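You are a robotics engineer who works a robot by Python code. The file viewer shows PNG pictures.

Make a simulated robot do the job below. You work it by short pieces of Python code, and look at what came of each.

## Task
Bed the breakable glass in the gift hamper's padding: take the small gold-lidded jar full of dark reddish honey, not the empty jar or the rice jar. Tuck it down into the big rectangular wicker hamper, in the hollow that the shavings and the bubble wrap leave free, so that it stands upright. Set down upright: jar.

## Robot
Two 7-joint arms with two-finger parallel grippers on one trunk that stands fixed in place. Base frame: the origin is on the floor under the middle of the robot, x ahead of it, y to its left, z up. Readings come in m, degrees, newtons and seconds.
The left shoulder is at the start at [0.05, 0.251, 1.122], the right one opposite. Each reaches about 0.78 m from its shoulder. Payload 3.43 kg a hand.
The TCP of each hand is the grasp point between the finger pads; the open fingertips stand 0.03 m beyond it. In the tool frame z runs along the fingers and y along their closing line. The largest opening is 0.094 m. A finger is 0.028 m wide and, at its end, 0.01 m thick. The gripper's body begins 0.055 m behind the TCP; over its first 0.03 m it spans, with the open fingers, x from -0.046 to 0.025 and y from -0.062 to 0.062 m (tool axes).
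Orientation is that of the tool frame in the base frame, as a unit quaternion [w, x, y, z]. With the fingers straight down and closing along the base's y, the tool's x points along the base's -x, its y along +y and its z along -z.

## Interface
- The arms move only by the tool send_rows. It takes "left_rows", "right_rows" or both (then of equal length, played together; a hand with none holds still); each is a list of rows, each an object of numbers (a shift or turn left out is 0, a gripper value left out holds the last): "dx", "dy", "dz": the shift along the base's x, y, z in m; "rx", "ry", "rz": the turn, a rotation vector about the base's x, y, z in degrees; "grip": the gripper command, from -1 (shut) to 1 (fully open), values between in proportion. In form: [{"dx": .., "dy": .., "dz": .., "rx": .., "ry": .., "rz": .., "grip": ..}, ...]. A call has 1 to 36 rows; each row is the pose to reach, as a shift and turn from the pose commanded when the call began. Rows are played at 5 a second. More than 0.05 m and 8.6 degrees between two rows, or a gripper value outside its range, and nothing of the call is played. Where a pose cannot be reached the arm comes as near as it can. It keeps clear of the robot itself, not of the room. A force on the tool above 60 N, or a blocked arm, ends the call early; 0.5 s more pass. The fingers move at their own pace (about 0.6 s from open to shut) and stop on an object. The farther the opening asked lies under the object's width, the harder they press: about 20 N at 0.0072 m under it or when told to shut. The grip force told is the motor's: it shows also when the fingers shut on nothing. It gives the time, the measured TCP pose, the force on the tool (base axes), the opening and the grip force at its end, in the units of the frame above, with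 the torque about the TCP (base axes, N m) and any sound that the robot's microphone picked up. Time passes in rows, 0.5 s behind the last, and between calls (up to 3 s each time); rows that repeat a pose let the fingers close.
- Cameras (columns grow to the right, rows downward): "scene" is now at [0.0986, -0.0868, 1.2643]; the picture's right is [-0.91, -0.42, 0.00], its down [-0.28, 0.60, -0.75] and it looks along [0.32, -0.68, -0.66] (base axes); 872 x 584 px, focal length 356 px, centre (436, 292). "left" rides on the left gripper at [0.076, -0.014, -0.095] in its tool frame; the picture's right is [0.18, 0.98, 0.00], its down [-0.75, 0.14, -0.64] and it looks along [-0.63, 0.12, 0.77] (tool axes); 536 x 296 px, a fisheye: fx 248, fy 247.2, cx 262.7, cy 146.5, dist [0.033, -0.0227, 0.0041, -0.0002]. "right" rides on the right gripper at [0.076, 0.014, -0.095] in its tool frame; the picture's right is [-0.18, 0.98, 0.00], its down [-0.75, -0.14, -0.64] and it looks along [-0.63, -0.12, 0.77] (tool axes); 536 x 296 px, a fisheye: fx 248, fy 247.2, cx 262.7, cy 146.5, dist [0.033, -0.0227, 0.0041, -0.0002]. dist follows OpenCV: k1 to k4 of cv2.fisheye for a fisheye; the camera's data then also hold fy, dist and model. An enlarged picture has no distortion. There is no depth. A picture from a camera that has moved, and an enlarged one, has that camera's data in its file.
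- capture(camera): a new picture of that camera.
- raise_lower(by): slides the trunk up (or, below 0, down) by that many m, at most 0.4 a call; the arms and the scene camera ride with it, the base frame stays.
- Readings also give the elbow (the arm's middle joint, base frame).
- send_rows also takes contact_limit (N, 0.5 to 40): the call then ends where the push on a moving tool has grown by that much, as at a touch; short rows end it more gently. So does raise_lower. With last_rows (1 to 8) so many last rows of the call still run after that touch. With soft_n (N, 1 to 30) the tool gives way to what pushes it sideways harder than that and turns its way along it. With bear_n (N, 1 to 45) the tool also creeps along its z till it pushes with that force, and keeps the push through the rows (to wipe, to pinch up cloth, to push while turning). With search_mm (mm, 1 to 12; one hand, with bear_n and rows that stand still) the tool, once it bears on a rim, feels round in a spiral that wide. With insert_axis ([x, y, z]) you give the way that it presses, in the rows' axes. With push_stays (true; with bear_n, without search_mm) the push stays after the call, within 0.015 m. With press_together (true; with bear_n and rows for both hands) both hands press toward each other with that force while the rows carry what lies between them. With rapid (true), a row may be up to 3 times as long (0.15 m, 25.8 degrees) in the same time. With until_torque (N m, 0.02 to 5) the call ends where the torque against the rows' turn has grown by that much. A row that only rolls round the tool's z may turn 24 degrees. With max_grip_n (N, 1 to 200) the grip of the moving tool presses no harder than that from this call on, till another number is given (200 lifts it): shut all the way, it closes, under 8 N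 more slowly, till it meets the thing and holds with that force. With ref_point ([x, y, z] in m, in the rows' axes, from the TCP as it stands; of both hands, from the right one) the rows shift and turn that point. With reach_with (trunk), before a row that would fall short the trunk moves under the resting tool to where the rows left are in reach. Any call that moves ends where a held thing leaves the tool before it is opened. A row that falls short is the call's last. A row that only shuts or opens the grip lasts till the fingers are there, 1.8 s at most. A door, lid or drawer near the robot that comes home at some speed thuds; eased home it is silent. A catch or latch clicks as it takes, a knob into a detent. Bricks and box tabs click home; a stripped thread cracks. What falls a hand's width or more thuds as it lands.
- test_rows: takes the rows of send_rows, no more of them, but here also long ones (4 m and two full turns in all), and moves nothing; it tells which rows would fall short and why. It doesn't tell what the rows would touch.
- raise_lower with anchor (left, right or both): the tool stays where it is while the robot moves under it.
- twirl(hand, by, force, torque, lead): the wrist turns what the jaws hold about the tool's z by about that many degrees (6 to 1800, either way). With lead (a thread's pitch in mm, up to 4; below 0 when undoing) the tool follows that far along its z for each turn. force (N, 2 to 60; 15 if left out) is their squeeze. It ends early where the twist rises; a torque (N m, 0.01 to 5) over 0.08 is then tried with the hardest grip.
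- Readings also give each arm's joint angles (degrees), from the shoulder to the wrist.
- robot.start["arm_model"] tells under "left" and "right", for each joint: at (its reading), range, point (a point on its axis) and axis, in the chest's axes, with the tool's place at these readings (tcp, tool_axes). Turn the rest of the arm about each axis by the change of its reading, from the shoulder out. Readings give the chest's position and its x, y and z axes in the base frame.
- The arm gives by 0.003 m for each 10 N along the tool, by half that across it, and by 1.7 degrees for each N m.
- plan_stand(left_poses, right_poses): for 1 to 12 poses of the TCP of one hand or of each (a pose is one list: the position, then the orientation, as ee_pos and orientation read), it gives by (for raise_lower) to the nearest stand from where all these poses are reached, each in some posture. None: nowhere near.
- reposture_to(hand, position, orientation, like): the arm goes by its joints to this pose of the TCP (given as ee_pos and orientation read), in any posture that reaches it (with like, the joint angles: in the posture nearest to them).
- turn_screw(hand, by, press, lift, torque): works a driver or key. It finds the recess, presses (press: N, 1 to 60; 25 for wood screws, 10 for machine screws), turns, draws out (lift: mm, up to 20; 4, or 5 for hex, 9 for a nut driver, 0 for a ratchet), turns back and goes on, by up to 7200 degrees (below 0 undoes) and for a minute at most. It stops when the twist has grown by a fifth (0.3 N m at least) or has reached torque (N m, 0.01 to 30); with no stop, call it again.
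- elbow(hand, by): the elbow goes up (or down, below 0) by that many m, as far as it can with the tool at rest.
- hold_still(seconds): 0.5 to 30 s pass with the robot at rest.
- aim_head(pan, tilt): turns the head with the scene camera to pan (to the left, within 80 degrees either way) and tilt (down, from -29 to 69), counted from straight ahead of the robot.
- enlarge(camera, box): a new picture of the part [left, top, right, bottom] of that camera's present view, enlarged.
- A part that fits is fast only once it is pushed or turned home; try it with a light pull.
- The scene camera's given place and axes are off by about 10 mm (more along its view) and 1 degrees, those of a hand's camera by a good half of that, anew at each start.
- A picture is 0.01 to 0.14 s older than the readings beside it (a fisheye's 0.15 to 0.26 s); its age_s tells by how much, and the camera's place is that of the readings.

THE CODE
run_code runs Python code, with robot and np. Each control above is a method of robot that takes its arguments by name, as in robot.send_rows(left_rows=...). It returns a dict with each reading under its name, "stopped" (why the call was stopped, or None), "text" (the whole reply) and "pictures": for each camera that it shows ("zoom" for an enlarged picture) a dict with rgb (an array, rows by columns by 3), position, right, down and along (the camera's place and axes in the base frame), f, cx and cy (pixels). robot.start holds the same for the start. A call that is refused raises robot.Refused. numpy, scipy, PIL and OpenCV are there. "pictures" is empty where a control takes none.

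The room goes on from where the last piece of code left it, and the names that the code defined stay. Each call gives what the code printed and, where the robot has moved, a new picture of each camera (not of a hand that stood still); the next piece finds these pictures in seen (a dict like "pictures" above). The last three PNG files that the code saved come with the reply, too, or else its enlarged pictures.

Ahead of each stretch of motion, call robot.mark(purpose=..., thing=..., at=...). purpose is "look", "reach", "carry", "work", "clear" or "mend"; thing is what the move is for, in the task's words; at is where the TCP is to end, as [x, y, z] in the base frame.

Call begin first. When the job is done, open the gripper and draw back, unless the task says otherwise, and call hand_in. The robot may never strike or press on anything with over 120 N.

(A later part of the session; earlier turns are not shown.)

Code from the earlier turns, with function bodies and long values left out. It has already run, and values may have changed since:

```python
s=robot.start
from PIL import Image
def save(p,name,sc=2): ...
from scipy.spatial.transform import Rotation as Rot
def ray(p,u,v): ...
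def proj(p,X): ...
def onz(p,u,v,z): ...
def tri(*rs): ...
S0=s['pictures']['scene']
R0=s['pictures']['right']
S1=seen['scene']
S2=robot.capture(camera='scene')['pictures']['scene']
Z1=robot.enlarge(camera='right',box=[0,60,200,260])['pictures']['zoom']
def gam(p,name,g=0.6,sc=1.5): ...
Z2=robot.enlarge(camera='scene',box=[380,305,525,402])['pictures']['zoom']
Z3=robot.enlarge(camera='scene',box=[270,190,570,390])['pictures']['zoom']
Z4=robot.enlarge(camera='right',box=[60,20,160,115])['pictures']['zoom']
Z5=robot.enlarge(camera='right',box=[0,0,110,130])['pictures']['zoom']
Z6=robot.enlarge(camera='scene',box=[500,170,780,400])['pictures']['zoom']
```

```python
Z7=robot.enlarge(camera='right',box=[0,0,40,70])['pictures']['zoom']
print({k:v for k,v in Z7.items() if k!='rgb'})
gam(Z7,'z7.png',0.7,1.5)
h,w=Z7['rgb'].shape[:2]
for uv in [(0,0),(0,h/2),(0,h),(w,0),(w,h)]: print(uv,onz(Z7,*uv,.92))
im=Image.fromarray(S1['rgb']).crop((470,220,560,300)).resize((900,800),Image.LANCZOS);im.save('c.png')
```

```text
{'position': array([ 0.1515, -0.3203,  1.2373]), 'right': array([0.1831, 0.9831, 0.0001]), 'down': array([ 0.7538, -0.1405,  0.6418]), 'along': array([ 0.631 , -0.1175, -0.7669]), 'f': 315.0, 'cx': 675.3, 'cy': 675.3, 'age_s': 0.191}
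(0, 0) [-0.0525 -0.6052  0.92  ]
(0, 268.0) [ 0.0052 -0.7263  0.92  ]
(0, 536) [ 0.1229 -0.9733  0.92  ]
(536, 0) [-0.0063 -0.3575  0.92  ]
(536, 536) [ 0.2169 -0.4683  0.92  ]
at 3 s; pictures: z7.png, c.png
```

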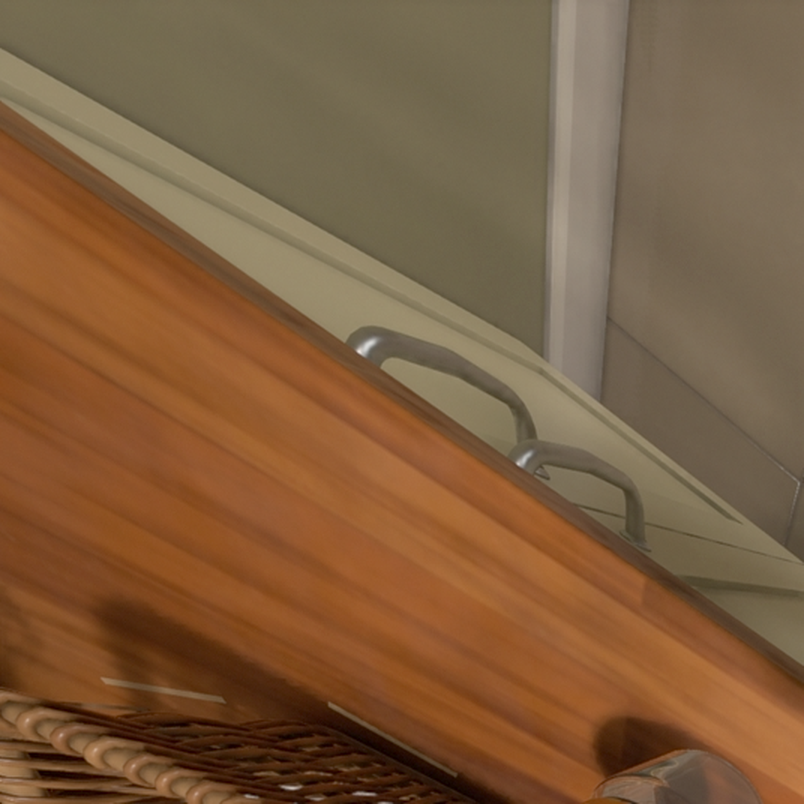

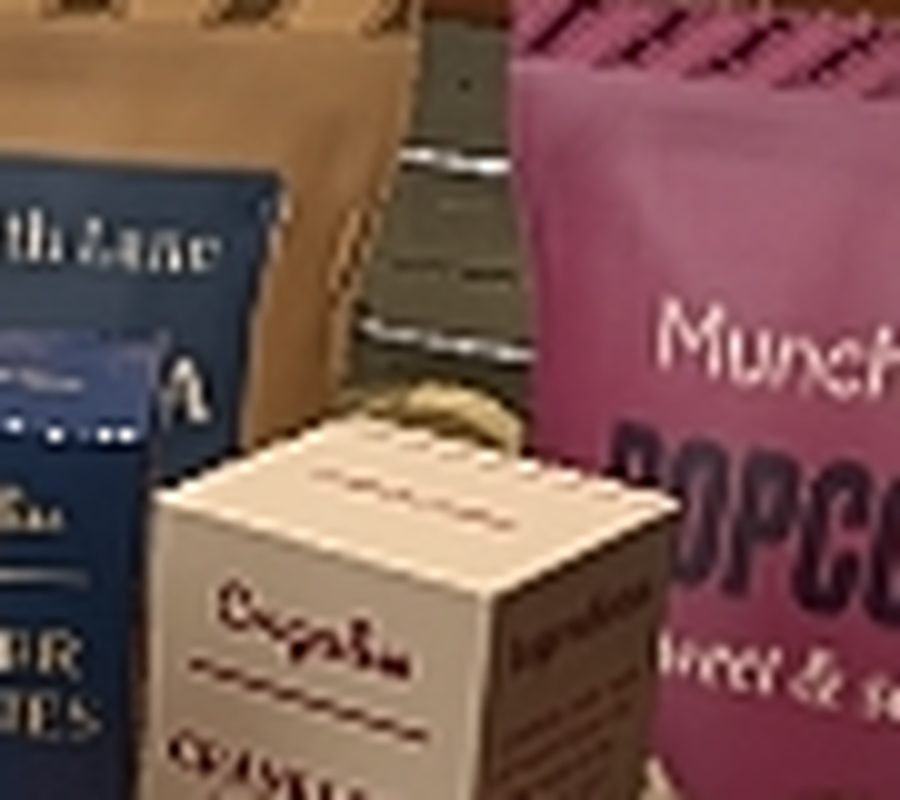

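```python
X,e=tri(ray(Z2,425,118),ray(Z4,508/2,706/2),ray(S0,496,212));print('lid',X,e)
def width(p,a,b,C):
    o,d1=ray(p,*a);o,d2=ray(p,*b);return 2*np.linalg.norm(C-o)*np.sin(np.arccos(d1@d2)/2)
print('lid d',width(Z2,(307,130),(543,130),X),'body d',width(Z2,(284,260),(560,260),X-[0,0,.04]))
t=np.array([1,1,0])/2**.5;n=np.array([1,-1,0])/2**.5
def tn(X):return np.array([X@t,X@n,X[2]])
# straws on counter
for a,b in [((226,281),(803,872)),((39,348),(1042,966)),((592,193),(241,555))]:
    Y,e=tri(ray(Z2,*a),ray(Z4,b[0]/2,b[1]/2));print('straw',Y,e)
Y,e=tri(ray(Z2,858,121),ray(Z5,361/2,772/2));print('straw',Y,e)
Y,e=tri(ray(Z2,697,158),ray(Z5,500/2,849/2));print('straw',Y,e)
# bubble wrap
Y,e=tri(ray(Z3,712/1.5,392/1.5),ray(Z1,420/2,245/2));print('wrap back left top',tn(Y),e)
for z in(.92,.93,.94):print('jar front foot',onz(Z2,420,510,z),onz(Z4,880/2,435/2,z))
for z in(1.01,1.02,1.03,1.04):
    print(z,'rim',[tn(onz(Z3,u/1.5,v/1.5,z))[:2] for u,v in[(360,567),(700,490),(1000,420),(1150,388)]],[tn(onz(Z1,u/2,v/2,z))[:2] for u,v in[(600,252),(460,188),(190,72),(50,12)]],[tn(onz(S1,u,v,z))[:2] for u,v in[(724,396),(845,432)]])
# fingertip check of scene camera
for yy in(.047,-.047):
  for xx in(-.014,.014):print(yy,xx,proj(Z3,np.array([0.2269+xx,-0.3327+yy,1.1116]))*1.5)
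```

```text
lid [ 0.2022 -0.5039  1.0367] [0.0012047036474649012, 0.0018299231290964865, 0.002418843623822035]
lid d 0.05362490603136404 body d 0.06499685227066698
straw [ 0.2675 -0.5455  0.9504] [0.0004194115326802421, 0.00041941153268020936]
straw [ 0.3039 -0.5076  0.9461] [0.0019576257279648865, 0.001957625727964765]
straw [ 0.1826 -0.6052  0.9585] [0.0022043495385898107, 0.0022043495385899044]
straw [ 0.1172 -0.6657  0.9576] [0.00483298199587636, 0.004832981995876474]
straw [ 0.1574 -0.6266  0.9617] [0.0029637752827788664, 0.002963775282778859]
wrap back left top [-0.2363  0.5971  1.0622] [7.895388529372682e-05, 7.8953885293753e-05]
jar front foot [ 0.202  -0.5082  0.92  ] [ 0.1927 -0.4971  0.92  ]
jar front foot [ 0.1991 -0.4972  0.93  ] [ 0.1914 -0.4915  0.93  ]
jar front foot [ 0.1961 -0.4862  0.94  ] [ 0.1901 -0.486   0.94  ]
1.01 rim [array([-0.1077,  0.6216]), array([-0.2422,  0.62  ]), array([-0.3857,  0.62  ]), array([-0.466 ,  0.6174])] [array([-0.1546,  0.6044]), array([-0.2487,  0.5973]), array([-0.3782,  0.5934]), array([-0.4282,  0.592 ])] [array([-0.0355,  0.6292]), array([-0.141 ,  0.6199])]
1.02 rim [array([-0.1041,  0.6043]), array([-0.2338,  0.6027]), array([-0.3722,  0.6027]), array([-0.4497,  0.6002])] [array([-0.1531,  0.5925]), array([-0.243 ,  0.5857]), array([-0.3668,  0.582 ]), array([-0.4146,  0.5806])] [array([-0.031,  0.612]), array([-0.1328,  0.603 ])]
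1.03 rim [array([-0.1005,  0.587 ]), array([-0.2254,  0.5855]), array([-0.3587,  0.5855]), array([-0.4333,  0.5831])] [array([-0.1515,  0.5805]), array([-0.2373,  0.5741]), array([-0.3554,  0.5705]), array([-0.401 ,  0.5692])] [array([-0.0265,  0.5948]), array([-0.1247,  0.5862])]
1.04 rim [array([-0.0969,  0.5697]), array([-0.217 ,  0.5683]), array([-0.3452,  0.5683]), array([-0.417 ,  0.5659])] [array([-0.15  ,  0.5686]), array([-0.2317,  0.5625]), array([-0.344 ,  0.5591]), array([-0.3874,  0.5579])] [array([-0.022 ,  0.5776]), array([-0.1165,  0.5693])]
0.047 -0.014 [390.4295 834.2991]
0.047 0.014 [251.7367 802.292 ]
-0.047 -0.014 [595.3854 573.0799]
-0.047 0.014 [483.2619 553.9147]
at 3 s; pictures: none, as the robot has not moved
```

```python
A1=robot.enlarge(camera='scene',box=[100,240,420,440])['pictures']['zoom'];gam(A1,'a1.png',0.8,1.5)
A2=robot.enlarge(camera='right',box=[140,50,400,220])['pictures']['zoom'];gam(A2,'a2.png',0.7,2)
A3=robot.enlarge(camera='left',box=[0,50,130,220])['pictures']['zoom'];gam(A3,'a3.png',0.7,2)
```

```text
at 3 s; pictures: a1.png, a2.png, a3.png
```

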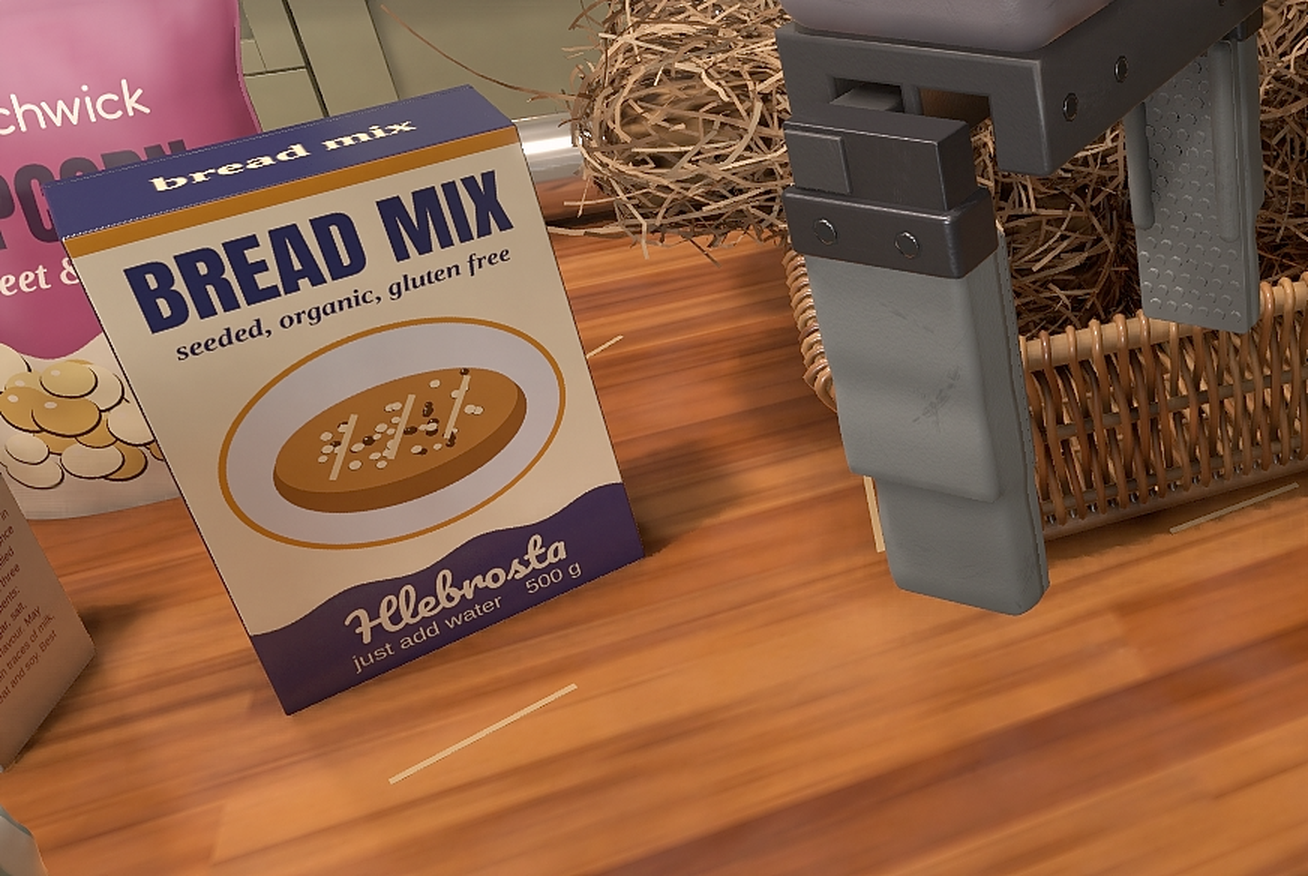

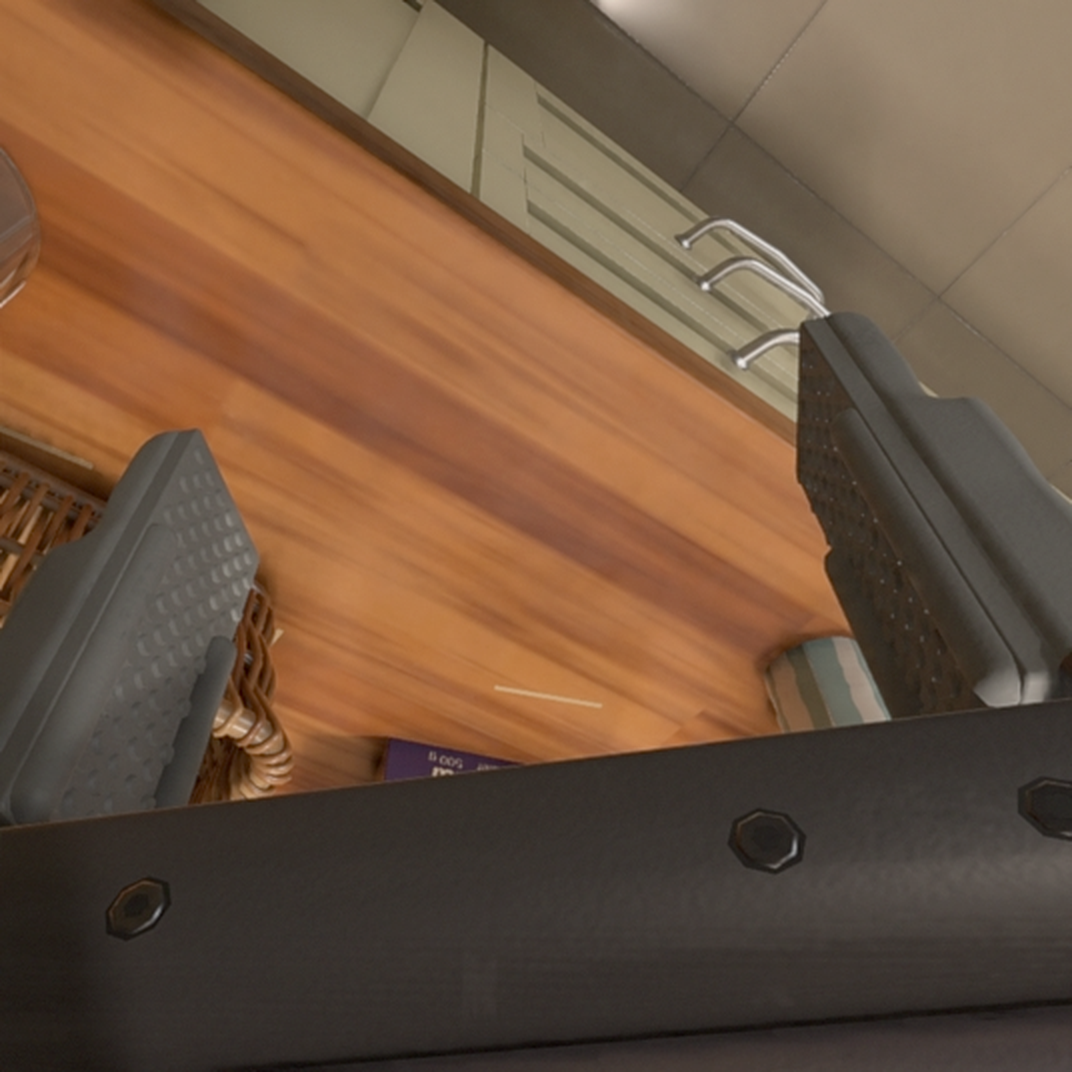

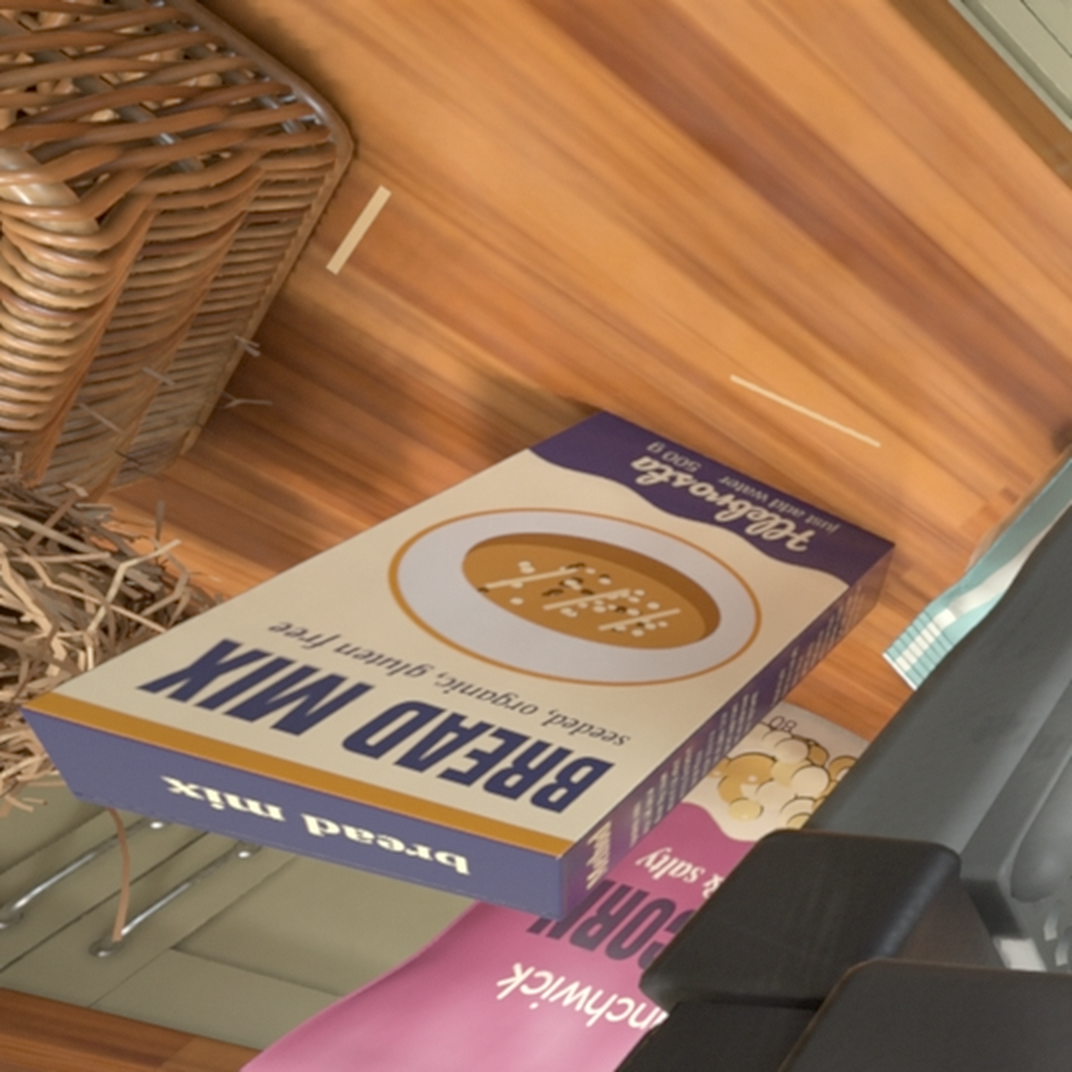

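```python
from scipy.optimize import least_squares
def corr(p,e):
    R=np.array([p['right'],p['down'],p['along']]).T
    R2=R@Rot.from_rotvec(e[3:]).as_matrix()
    q=dict(p);q['position']=np.array(p['position'])+R@e[:3];q['right'],q['down'],q['along']=R2.T
    return q
obs=[]
def O(name,cam,p,u,v,sc=1,sig=None):
    obs.append((name,cam,p,np.array([u/sc,v/sc]),sig or max(0.7,p['f']*0.0015)))
O('cA1','s',A1,576,686,1.5);O('cA1','r',A2,495,688,2);O('cA1','l',A3,732,378,2);O('cA1','s',S0,291,273,1,1.5)
O('cA2','s',A1,390,781,1.5);O('cA2','r',A2,601,706,2);O('cA2','l',A3,879,444,2);O('cA2','s',S0,253,289,1,1.5)
O('cBR','s',A1,644,556,1.5);O('cBR','r',A2,389,738,2);O('cBR','l',A3,603,410,2)
O('cBL','s',A1,288,715,1.5);O('cBL','l',A3,894,544,2)
O('cB1','s',A1,881,551,1.5);O('cB1','r',A2,280,630,2);O('cB1','l',A3,386,189,2)
O('cC1','s',Z2,226,281);O('cC1','r',Z4,803,872,2)
O('cC2','s',Z2,39,348);O('cC2','r',Z4,1042,966,2)
O('cD','s',Z2,592,193);O('cD','r',Z4,241,555,2)
O('cE1','s',Z2,858,121);O('cE1','r',Z5,361,772,2)
O('cE2','s',Z2,697,158);O('cE2','r',Z5,500,849,2)
O('TR','s',A1,515,124,1.5);O('TR','l',A3,22,709,2)
O('TL','s',A1,64,240,1.5);O('TL','l',A3,560,858,2)
O('lid','s',Z2,425,116);O('lid','r',Z4,508,706,2,3);O('lid','s',S0,496,211,1,1.5)
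for nm,a,b in[('g1',(400,302),(1006,503)),('g2',(454,262),(834,535)),('g3',(563,183),(423,572)),('g4',(600,154),(300,574))]:
    O(nm,'s',Z3,*a,1.5);O(nm,'r',R0,*b,2.5)
O('f1','r',A2,198,428,2,2);O('f2','r',A2,259,558,2,2);O('f3','r',A2,801,322,2,2);O('f4','r',A2,797,478,2,2)
O('f1','s',Z3,590,544,1.5,3);O('f2','s',Z3,478,527,1.5,3)
cn=sorted({o[0] for o in obs if o[0][0]=='c'});fn=['TR','TL','lid']
tcp0=np.array(s['right_ee_pos']);T0=np.diag([-1.,1,-1])
def unpack(x):
    E={'s':x[0:6],'r':x[6:12],'l':x[12:18]};zc=x[18];ga,gb,gx,gz,fw=x[19:24];P={};i=24
    for k in cn:P[k]=np.array([x[i],x[i+1],zc]);i+=2
    for k in fn:P[k]=x[i:i+3];i+=3
    for k,v in dict(g1=(gx,ga,gz),g2=(gx,gb,gz),g3=(gx,-gb,gz),g4=(gx,-ga,gz),f1=(fw,-.047,.03),f2=(-fw,-.047,.03),f3=(fw,.047,.03),f4=(-fw,.047,.03)).items():P[k]=tcp0+T0@np.array(v)
    return E,zc,P
def res(x):
    E,zc,P=unpack(x);r=[]
    for nm,c,p,uv,sg in obs:r+=list((proj(corr(p,E[c]),P[nm])-uv)/sg)
    r+=list(E['s'][:3]/.008)+list(E['s'][3:]/.012)
    for c in'rl':r+=list(E[c][:3]/.004)+list(E[c][3:]/.007)
    r+=list((P['TR']-P['cBR'])[:2]/.001)+list((P['TL']-P['cBL'])[:2]/.001)
    return np.array(r)
x0=[0]*18+[.93,.046,.024,.025,-.065,.013]
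for k in cn:
    o=[o for o in obs if o[0]==k][0];x0+=list(onz(o[2],*o[3],.93)[:2])
for k in fn:x0+=list(tri(*[ray(o[2],*o[3]) for o in obs if o[0]==k])[0])
sol=least_squares(res,np.array(x0,float),x_scale=.01,loss='soft_l1');E,zc,P=unpack(sol.x)
cov=np.linalg.inv(sol.jac.T@sol.jac);sd=np.sqrt(np.diag(cov))
print(E,zc,sd[18],sol.x[19:24],P['lid'],sd[-3:],sol.cost)
for i,o in enumerate(obs):print(o[0],o[1],sol.fun[2*i:2*i+2].round(1),end='; ')
```

```text
{'s': array([ 0.0035, -0.0006,  0.0023, -0.0224, -0.0063,  0.0071]), 'r': array([ 0.0016,  0.    ,  0.0005, -0.0003, -0.004 ,  0.0014]), 'l': array([-0.0078, -0.0103,  0.0155, -0.0032,  0.0005,  0.0026])} 0.9108338758226403 0.0036891091666987805 [ 0.0392  0.0214  0.024  -0.0626  0.0137] [ 0.2072 -0.5263  1.0119] [0.0019 0.0049 0.0038] 13.529174938517851
cA1 s [-0.5 -0.1]; cA1 r [-0.1 -0.1]; cA1 l [-0.1 -0.2]; cA1 s [-0.2 -0. ]; cA2 s [0.5 0.4]; cA2 r [ 0.2 -0.1]; cA2 l [-0.2  0.7]; cA2 s [-0.1  0.5]; cBR s [0.6 0.1]; cBR r [-0.2 -0. ]; cBR l [0.2 0.6]; cBL s [ 0.2 -0. ]; cBL l [0.1 0.1]; cB1 s [0.1 0.1]; cB1 r [0.2 0.2]; cB1 l [-0.1  0. ]; cC1 s [-0.6 -0.5]; cC1 r [-0.  -0.4]; cC2 s [0.4 0.6]; cC2 r [-0.1  0.4]; cD s [-0.3 -0.2]; cD r [-0.  -0.1]; cE1 s [-0.5  0.1]; cE1 r [-0.1 -0.1]; cE2 s [0.3 0.4]; cE2 r [-0.1  0.3]; TR s [-0.5 -0.1]; TR l [-0.1 -0.3]; TL s [-0.2 -0.7]; TL l [ 0.1 -0.4]; lid s [0.8 0.1]; lid r [0.5 1. ]; lid s [ 0.7 -0.1]; g1 s [ 0.1 -0.1]; g1 r [0.1 0.5]; g2 s [ 0.3 -0.1]; g2 r [0.2 0. ]; g3 s [-0.4 -0. ]; g3 r [0.1 0.1]; g4 s [-0.3  0.8]; g4 r [-0.3 -0.7]; f1 r [ 0.4 -0.4]; f2 r [0.4 0.2]; f3 r [-0.6  0. ]; f4 r [-0.8 -0.3]; f1 s [-0.2 -0.4]; f2 s [ 0.2 -0.6];
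at 3 s; pictures: none, as the robot has not moved
```

```python
cs=lambda p:corr(p,E['s']);cr=lambda p:corr(p,E['r'])
X=P['lid']
print('lid d',width(cs(Z2),(307,130),(543,130),X),'body d',width(cs(Z2),(284,260),(560,260),X-[0,0,.035]),tn(X))
print('jar foot',onz(cs(Z2),420,510,zc+.003),onz(cr(Z4),880/2,435/2,zc+.003))
for z in(1.0,1.01,1.02,1.03):
    print(z,'rim',[tn(onz(cs(Z3),u/1.5,v/1.5,z))[:2] for u,v in[(360,567),(700,490),(1000,420),(1150,388)]],[tn(onz(cr(Z1),u/2,v/2,z))[:2] for u,v in[(600,252),(460,188),(190,72),(50,12)]],[tn(onz(cs(S1),u,v,z))[:2] for u,v in[(724,396),(845,432),(715,352)]])
Y,e=tri(ray(cs(Z3),712/1.5,392/1.5),ray(cr(Z1),420/2,245/2));print('wrap back left top',tn(Y),e)
def quat(R):
    q=R.as_quat();return [q[3],q[0],q[1],q[2]]
def Rq(q):return Rot.from_quat([q[1],q[2],q[3],q[0]])
def ease(u):return u*u*(3-2*u)
def path(p0,ctrl,rv=(0,0,0),N=10,g0=None,g1=None):
    pts=[np.array(p0,float)]+[np.array(c,float) for c in ctrl];rows=[]
    for i in range(1,N+1):
        u=ease(i/N);q=pts
        while len(q)>1:q=[(1-u)*a+u*b for a,b in zip(q[:-1],q[1:])]
        d=q[0]-pts[0];w=np.array(rv,float)*u
        row=dict(dx=float(d[0]),dy=float(d[1]),dz=float(d[2]),rx=float(w[0]),ry=float(w[1]),rz=float(w[2]))
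        if g1 is not None:row['grip']=float(g0+(g1-g0)*u)
        rows.append(row)
    return rows
pre=np.array([X[0],X[1],1.075])
rows=path(tcp0,[[0.215,-0.50,1.14],pre],(0,0,-45),10)
print(robot.test_rows(right_rows=rows)['text'])
def rowto(p,rz,p0=tcp0):
    d=np.array(p)-p0;return dict(dx=float(d[0]),dy=float(d[1]),dz=float(d[2]),rz=rz)
H=-0.14*t+0.69*n
print(H,robot.test_rows(right_rows=[rowto(pre,-45),rowto([X[0],X[1],.985],-45),rowto([X[0],X[1],1.14],-45),rowto(H+[0,0,1.14],-45),rowto(H+[0,0,.99],-45)])['text'])
```

```text
lid d 0.05692914321661581 body d 0.06853230344396273 [-0.2256  0.5187  1.0119]
jar foot [ 0.2    -0.4981  0.9138] [ 0.1935 -0.4999  0.9138]
1.0 rim [array([-0.1054,  0.6179]), array([-0.238 ,  0.6126]), array([-0.377 ,  0.6087]), array([-0.4539,  0.6041])] [array([-0.1561,  0.616 ]), array([-0.2544,  0.6085]), array([-0.3899,  0.6041]), array([-0.4424,  0.6025])] [array([-0.0361,  0.6237]), array([-0.1415,  0.6157]), array([-0.038 ,  0.7389])]
1.01 rim [array([-0.1021,  0.6013]), array([-0.2302,  0.5962]), array([-0.3644,  0.5925]), array([-0.4386,  0.588 ])] [array([-0.1545,  0.6041]), array([-0.2487,  0.5969]), array([-0.3784,  0.5927]), array([-0.4287,  0.5912])] [array([-0.0318,  0.6074]), array([-0.1337,  0.5997]), array([-0.0336,  0.7187])]
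1.02 rim [array([-0.0989,  0.5847]), array([-0.2224,  0.5798]), array([-0.3518,  0.5762]), array([-0.4234,  0.5719])] [array([-0.1529,  0.5921]), array([-0.2429,  0.5852]), array([-0.3669,  0.5812]), array([-0.415 ,  0.5798])] [array([-0.0274,  0.5911]), array([-0.1258,  0.5836]), array([-0.0292,  0.6985])]
1.03 rim [array([-0.0956,  0.5682]), array([-0.2145,  0.5634]), array([-0.3392,  0.5599]), array([-0.4081,  0.5558])] [array([-0.1513,  0.5802]), array([-0.2371,  0.5736]), array([-0.3555,  0.5698]), array([-0.4013,  0.5684])] [array([-0.0231,  0.5748]), array([-0.1179,  0.5676]), array([-0.0248,  0.6783])]
wrap back left top [-0.2747  0.6789  1.0068] [0.0014029367400287325, 0.0014029367400288436]
every row is in reach
[ 0.3889 -0.5869  0.    ] every row is in reach
at 3 s; pictures: scene
```

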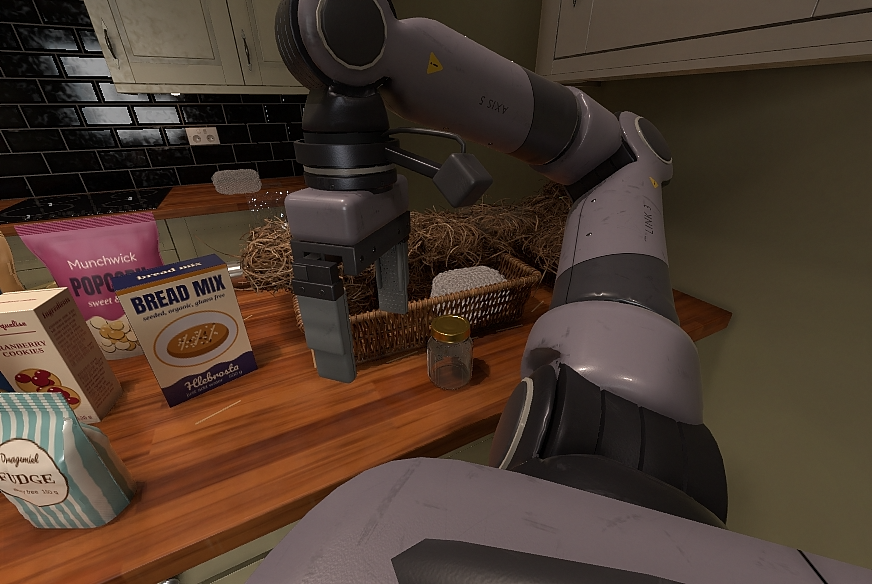

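```python
pre=np.array([X[0],X[1],1.085])
robot.mark(purpose='reach',thing='gold-lidded honey jar',at=[float(X[0]),float(X[1]),0.98])
rows=path(tcp0,[[0.212,-0.51,1.145],pre],(0,0,-47),11)
r=robot.send_rows(right_rows=rows);print(r['text'])
def show(r):
    print({k:r[k] for k in r if k.startswith('right_') or k in('stopped','time_s')})
B1=robot.enlarge(camera='right',box=[130,0,400,230])['pictures']['zoom'];gam(B1,'b1.png',0.65,2)
B2=robot.enlarge(camera='scene',box=[270,190,570,400])['pictures']['zoom'];gam(B2,'b2.png',0.6,1.5)
B3=robot.enlarge(camera='right',box=[280,60,500,240])['pictures']['zoom'];gam(B3,'b3.png',0.6,2)
```

```text
time_s: 5.7
left_ee_pos: [0.3399, -0.0285, 1.1847]
left_orientation: [0.0, -0.001, 1.0, -0.001]
left_wrist_force: [-0.5, 0.3, 0.1]
left_moment: [0.0, 0.0, -0.01]
left_opening: 0.094
left_finger_force: 0.1
left_joint angles: [116.8, 0.6, -71.5, 79.4, -65.2, 111.4, -91.9]
left_elbow: [0.312, 0.2344, 1.2613]
right_ee_pos: [0.2072, -0.5283, 1.0848]
right_orientation: [-0.001, 0.398, 0.917, 0.002]
right_wrist_force: [-0.3, 0.2, -0.4]
right_moment: [0.04, 0.03, 0.02]
right_opening: 0.0941
right_finger_force: 0.0
right_joint angles: [50.9, 128.8, -41.6, 113.8, -62.0, 94.1, -136.9]
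right_elbow: [-0.0765, -0.4898, 1.2433]
right joints allow a turn about the tool's z of: [320.0, -40.0]
trunk travel left (down, up): [-0.337, 0.095]
chest position: [0.0011, -0.0004, 1.1202]
chest axes: [[1.0, 0.0, 0.0], [0.0, 1.0, 0.0], [0.0, 0.0, 1.0]]
head pan, tilt: [-71.9, 26.0]
at 6 s; pictures: scene, right, b1.png, b2.png, b3.png
```

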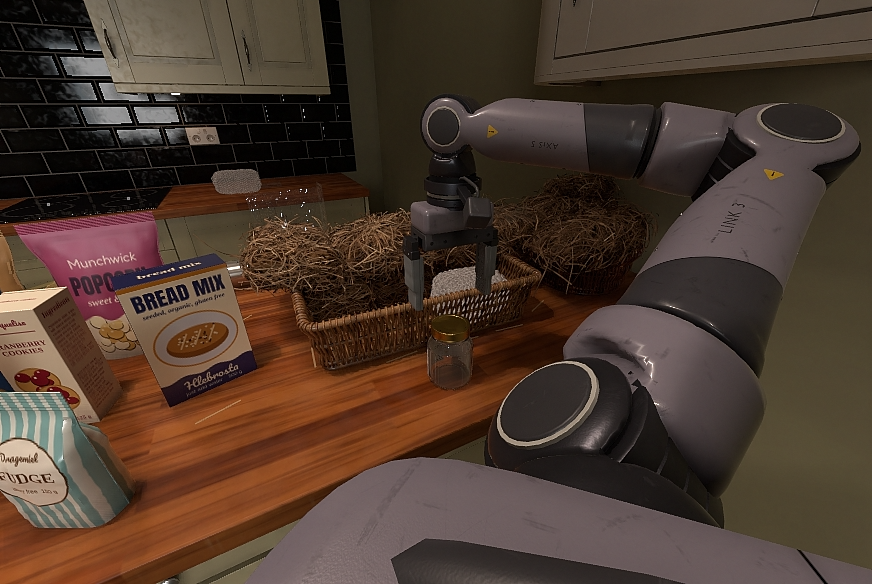

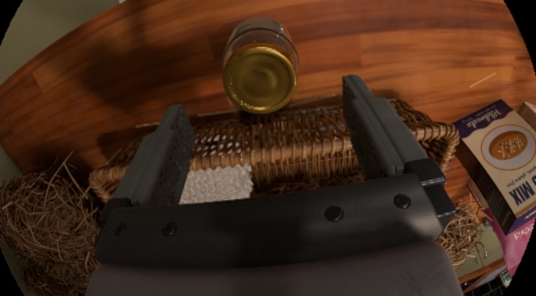

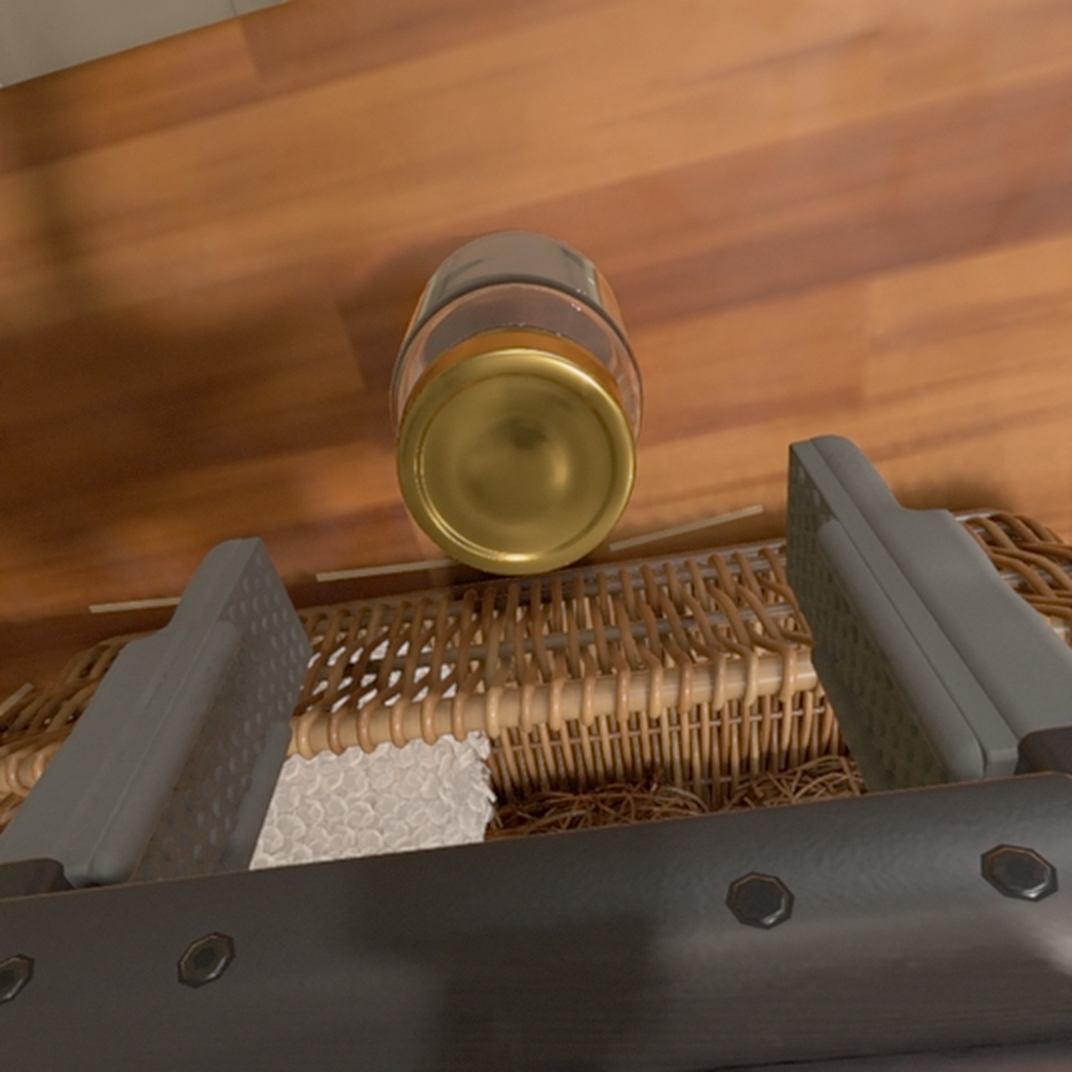

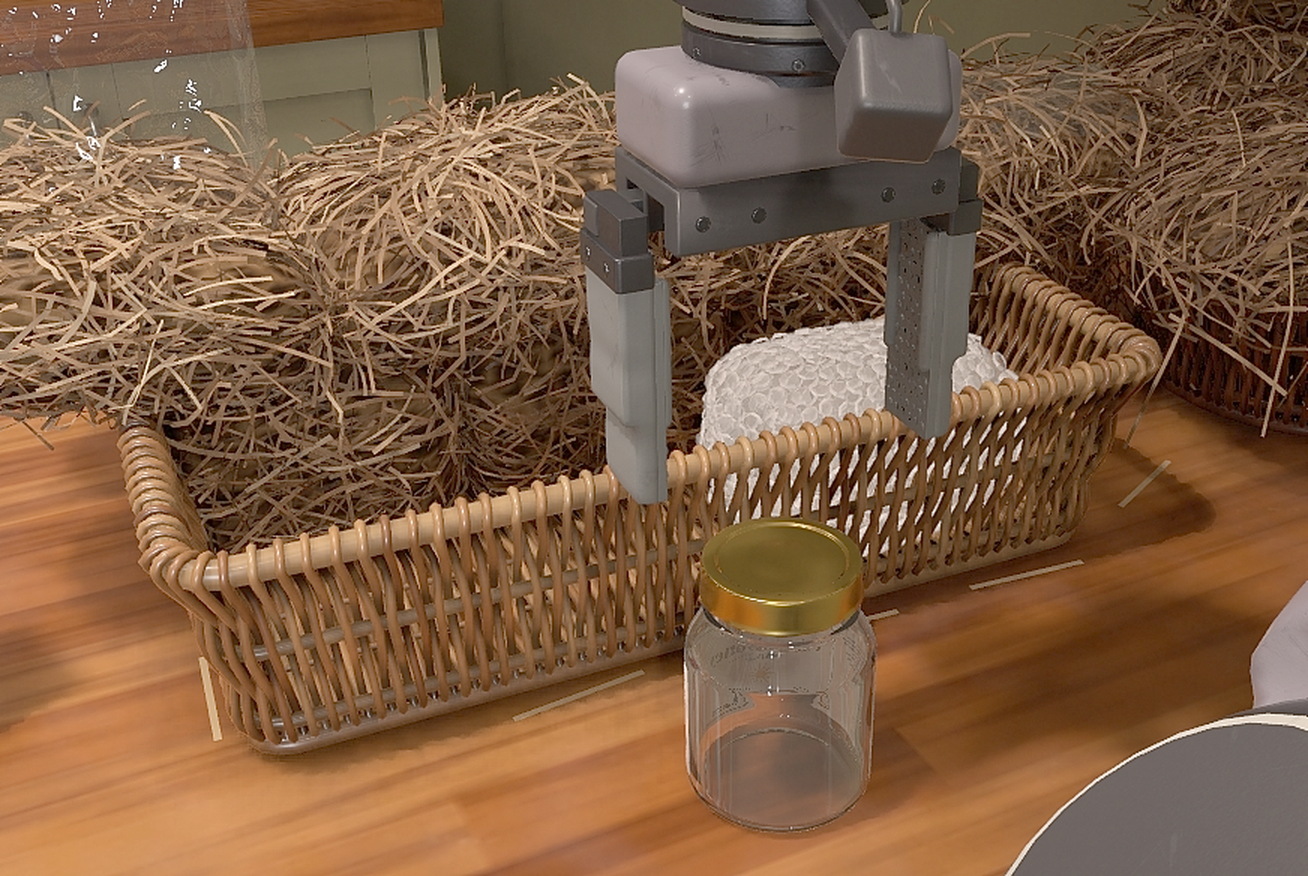

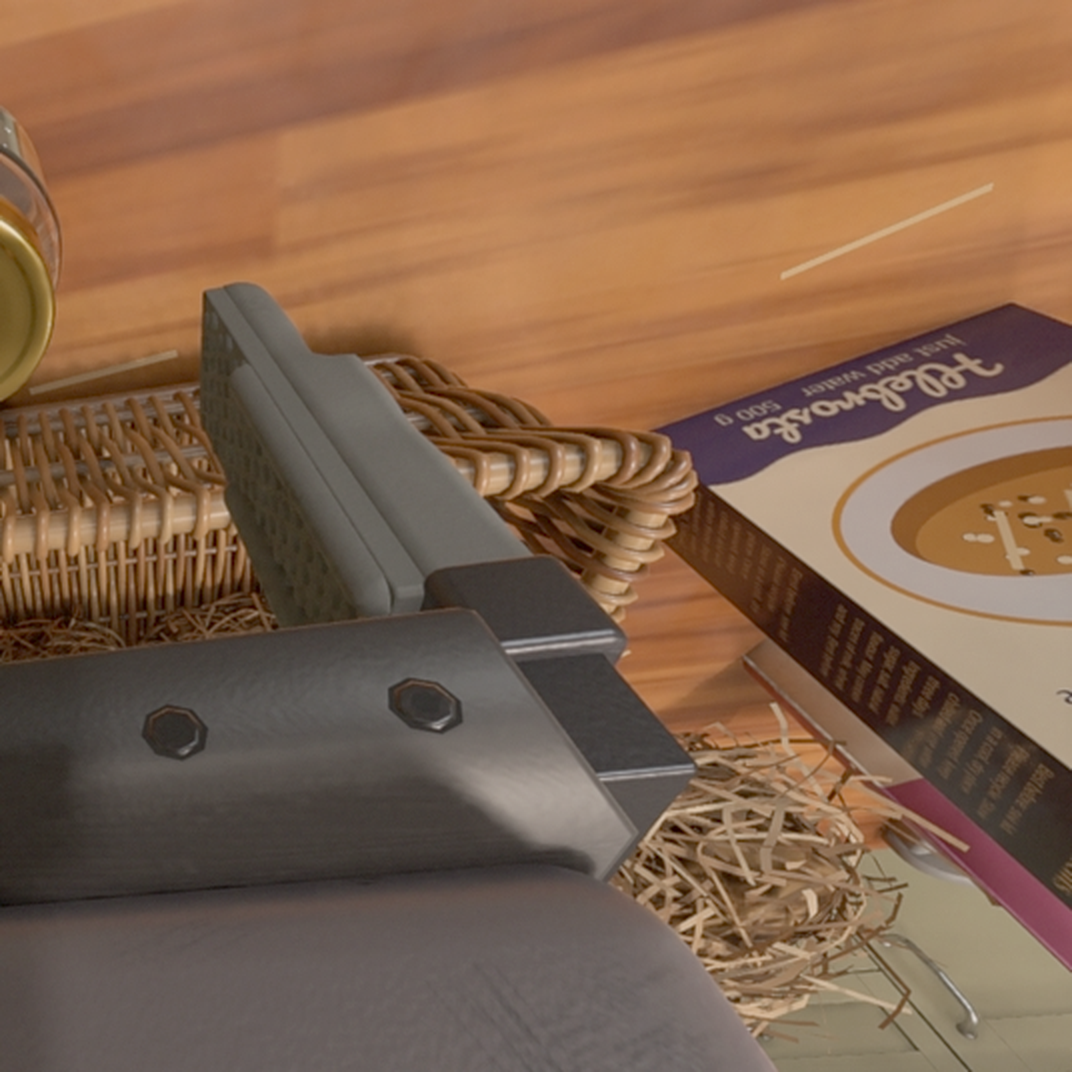

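```python
O('cA1','r',B3,781,276,2);O('cA2','r',B3,993,186,2);O('cBL','r',B3,1011,302,2)
O('cC1','r',B1,610,547,2);O('cC2','r',B1,762,509,2);O('cD','r',B1,317,577,2);O('cE1','r',B1,90,609,2)
O('lid','r',B1,517,467,2,1.5)
sol=least_squares(res,sol.x,x_scale=.01,loss='soft_l1');E,zc,P=unpack(sol.x)
cov=np.linalg.inv(sol.jac.T@sol.jac);sd=np.sqrt(np.diag(cov))
print(E,zc,sd[18],sol.x[19:24],P['lid'],sd[-3:],sol.cost)
for i,o in list(enumerate(obs))[-8:]:print(o[0],o[1],sol.fun[2*i:2*i+2].round(1),end='; ')
X=P['lid']
from PIL import ImageDraw
def overlay(p,pc,name,curves,g=.65,sc=2):
    a=(255*(p['rgb']/255.)**g).astype(np.uint8); im=Image.fromarray(a); im=im.resize((int(im.width*sc),int(im.height*sc)),Image.LANCZOS);d=ImageDraw.Draw(im)
    for c,col in curves:d.line([tuple(proj(pc,q)*sc) for q in c],fill=col,width=1)
    im.save(name)
def circ(c,r):return [np.array(c)+r*np.array([np.cos(a),np.sin(a),0]) for a in np.linspace(0,2*np.pi,50)]
cv=[(circ(X,.0283),'lime'),(circ([X[0],X[1],zc],.034),'cyan'),(circ(X-[0,0,.035],.0343),'red')]
overlay(B1,cr(B1),'b1.png',cv);overlay(Z2,cs(Z2),'z2.png',cv,sc=1.2)
print()
print('floor/shavings edge',[tn(onz(cr(B1),u/2,v/2,zc+.02)) for u,v in[(520,803),(600,790),(680,788),(720,808),(780,780),(840,765)]])
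print('same z+.05',[tn(onz(cr(B1),u/2,v/2,zc+.05)) for u,v in[(520,803),(600,790),(680,788),(720,808),(780,780),(840,765)]])
print('wrap edge',[tn(onz(cr(B1),u/2,v/2,.99)) for u,v in[(488,740),(493,800),(485,835)]])
print('rim',[tn(onz(cr(B1),u/2,v/2,1.01)) for u,v in[(300,738),(500,708),(800,672)]],tn(onz(cr(B3),580/2,462/2,1.01)),tn(onz(cr(B3),640/2,530/2,1.01)),tn(onz(cr(B3),605/2,590/2,1.01)))
print('base front',[tn(onz(cr(B1),u/2,v/2,zc+.003)) for u,v in[(320,606),(600,566),(780,541)]])
```

```text
{'s': array([ 0.0055, -0.002 , -0.0035, -0.0268, -0.0101,  0.0092]), 'r': array([ 0.0012,  0.0001, -0.0014, -0.0019,  0.0003,  0.0026]), 'l': array([-0.002 , -0.0045,  0.0161, -0.0046,  0.0032,  0.0058])} 0.9028729211518447 0.0018868063355727148 [ 0.0397  0.0216  0.0245 -0.0637  0.014 ] [ 0.2088 -0.5308  1.0073] [0.0008 0.0014 0.0021] 27.37236164476019
cA1 r [ 0.6 -0.3]; cA2 r [ 0. -1.]; cBL r [0.2 0. ]; cC1 r [0.1 0.8]; cC2 r [-0.6 -0.7]; cD r [0.1 1.6]; cE1 r [1.  0.8]; lid r [-0.7 -0.3]; 
floor/shavings edge [array([-0.2747,  0.7355,  0.9229]), array([-0.2343,  0.7349,  0.9229]), array([-0.1958,  0.7423,  0.9229]), array([-0.1775,  0.7618,  0.9229]), array([-0.1478,  0.7474,  0.9229]), array([-0.1196,  0.7431,  0.9229])]
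same z+.05 [array([-0.2671,  0.7017,  0.9529]), array([-0.2313,  0.7012,  0.9529]), array([-0.1973,  0.7077,  0.9529]), array([-0.1812,  0.7249,  0.9529]), array([-0.1549,  0.7122,  0.9529]), array([-0.13  ,  0.7084,  0.9529])]
wrap edge [array([-0.2611,  0.6257,  0.99  ]), array([-0.2669,  0.656 ,  0.99  ]), array([-0.2748,  0.6749,  0.99  ])]
rim [array([-0.3112,  0.5932,  1.01  ]), array([-0.2489,  0.5948,  1.01  ]), array([-0.1624,  0.6004,  1.01  ])] [-0.0622  0.6048  1.01  ] [-0.0366  0.6366  1.01  ] [-0.0384  0.6625  1.01  ]
base front [array([-0.3341,  0.6119,  0.9059]), array([-0.2145,  0.6187,  0.9059]), array([-0.142 ,  0.6232,  0.9059])]
at 6 s; pictures: b1.png, z2.png
```

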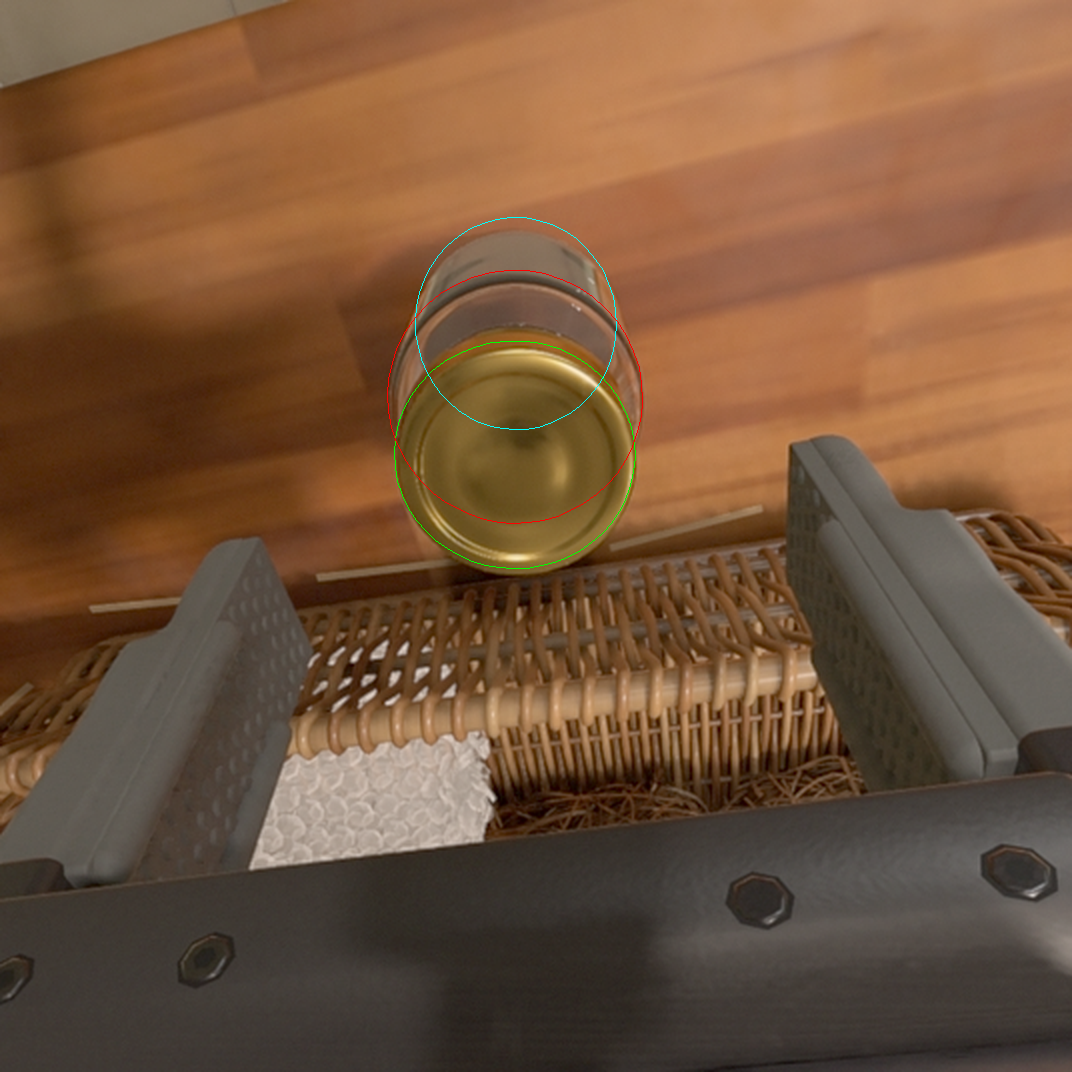

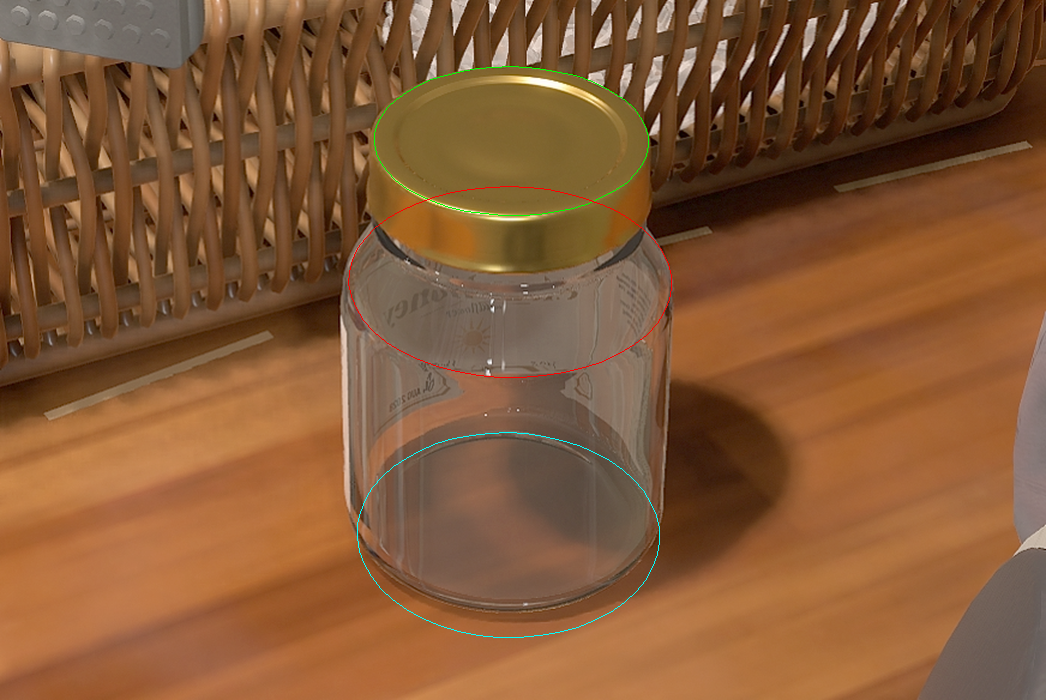

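```python
cur=np.array(r['right_ee_pos']);G=np.array([0.2097,-0.5315,0.972])
robot.mark(purpose='reach',thing='gold-lidded honey jar',at=G.tolist())
rows=path(cur,[[G[0],G[1],1.04],G],N=8)
r=robot.send_rows(right_rows=rows);show(r)
if r['stopped'] is None and np.linalg.norm(r['right_wrist_force'])<3:
    r=robot.send_rows(right_rows=[dict(grip=-1),dict(grip=-1)]);show(r)
C1=robot.enlarge(camera='scene',box=[370,270,550,410])['pictures']['zoom'];gam(C1,'c1.png',0.65,1)
```

```text
{'stopped': None, 'time_s': 7.7, 'right_ee_pos': [0.2109, -0.5304, 0.9713], 'right_orientation': [0.001, 0.397, 0.918, 0.002], 'right_wrist_force': [-0.7, -0.5, -0.3], 'right_moment': [0.02, 0.0, 0.02], 'right_opening': 0.0941, 'right_finger_force': 0.1, 'right_joint angles': [51.7, 125.8, -61.9, 120.4, -73.4, 75.5, -135.2], 'right_elbow': [-0.07, -0.5021, 1.225]}
{'stopped': None, 'time_s': 8.9, 'right_ee_pos': [0.2113, -0.5304, 0.9713], 'right_orientation': [0.001, 0.397, 0.918, 0.003], 'right_wrist_force': [0.2, -0.4, 1.7], 'right_mean force': [-0.21, 0.14, 0.2], 'right_moment': [0.01, -0.04, 0.03], 'right_opening': 0.0708, 'right_finger_force': 19.7, 'right_joint angles': [51.7, 125.7, -61.9, 120.4, -73.3, 75.4, -135.2], 'right_elbow': [-0.07, -0.5021, 1.225]}
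at 9 s; pictures: scene, right, c1.png
```

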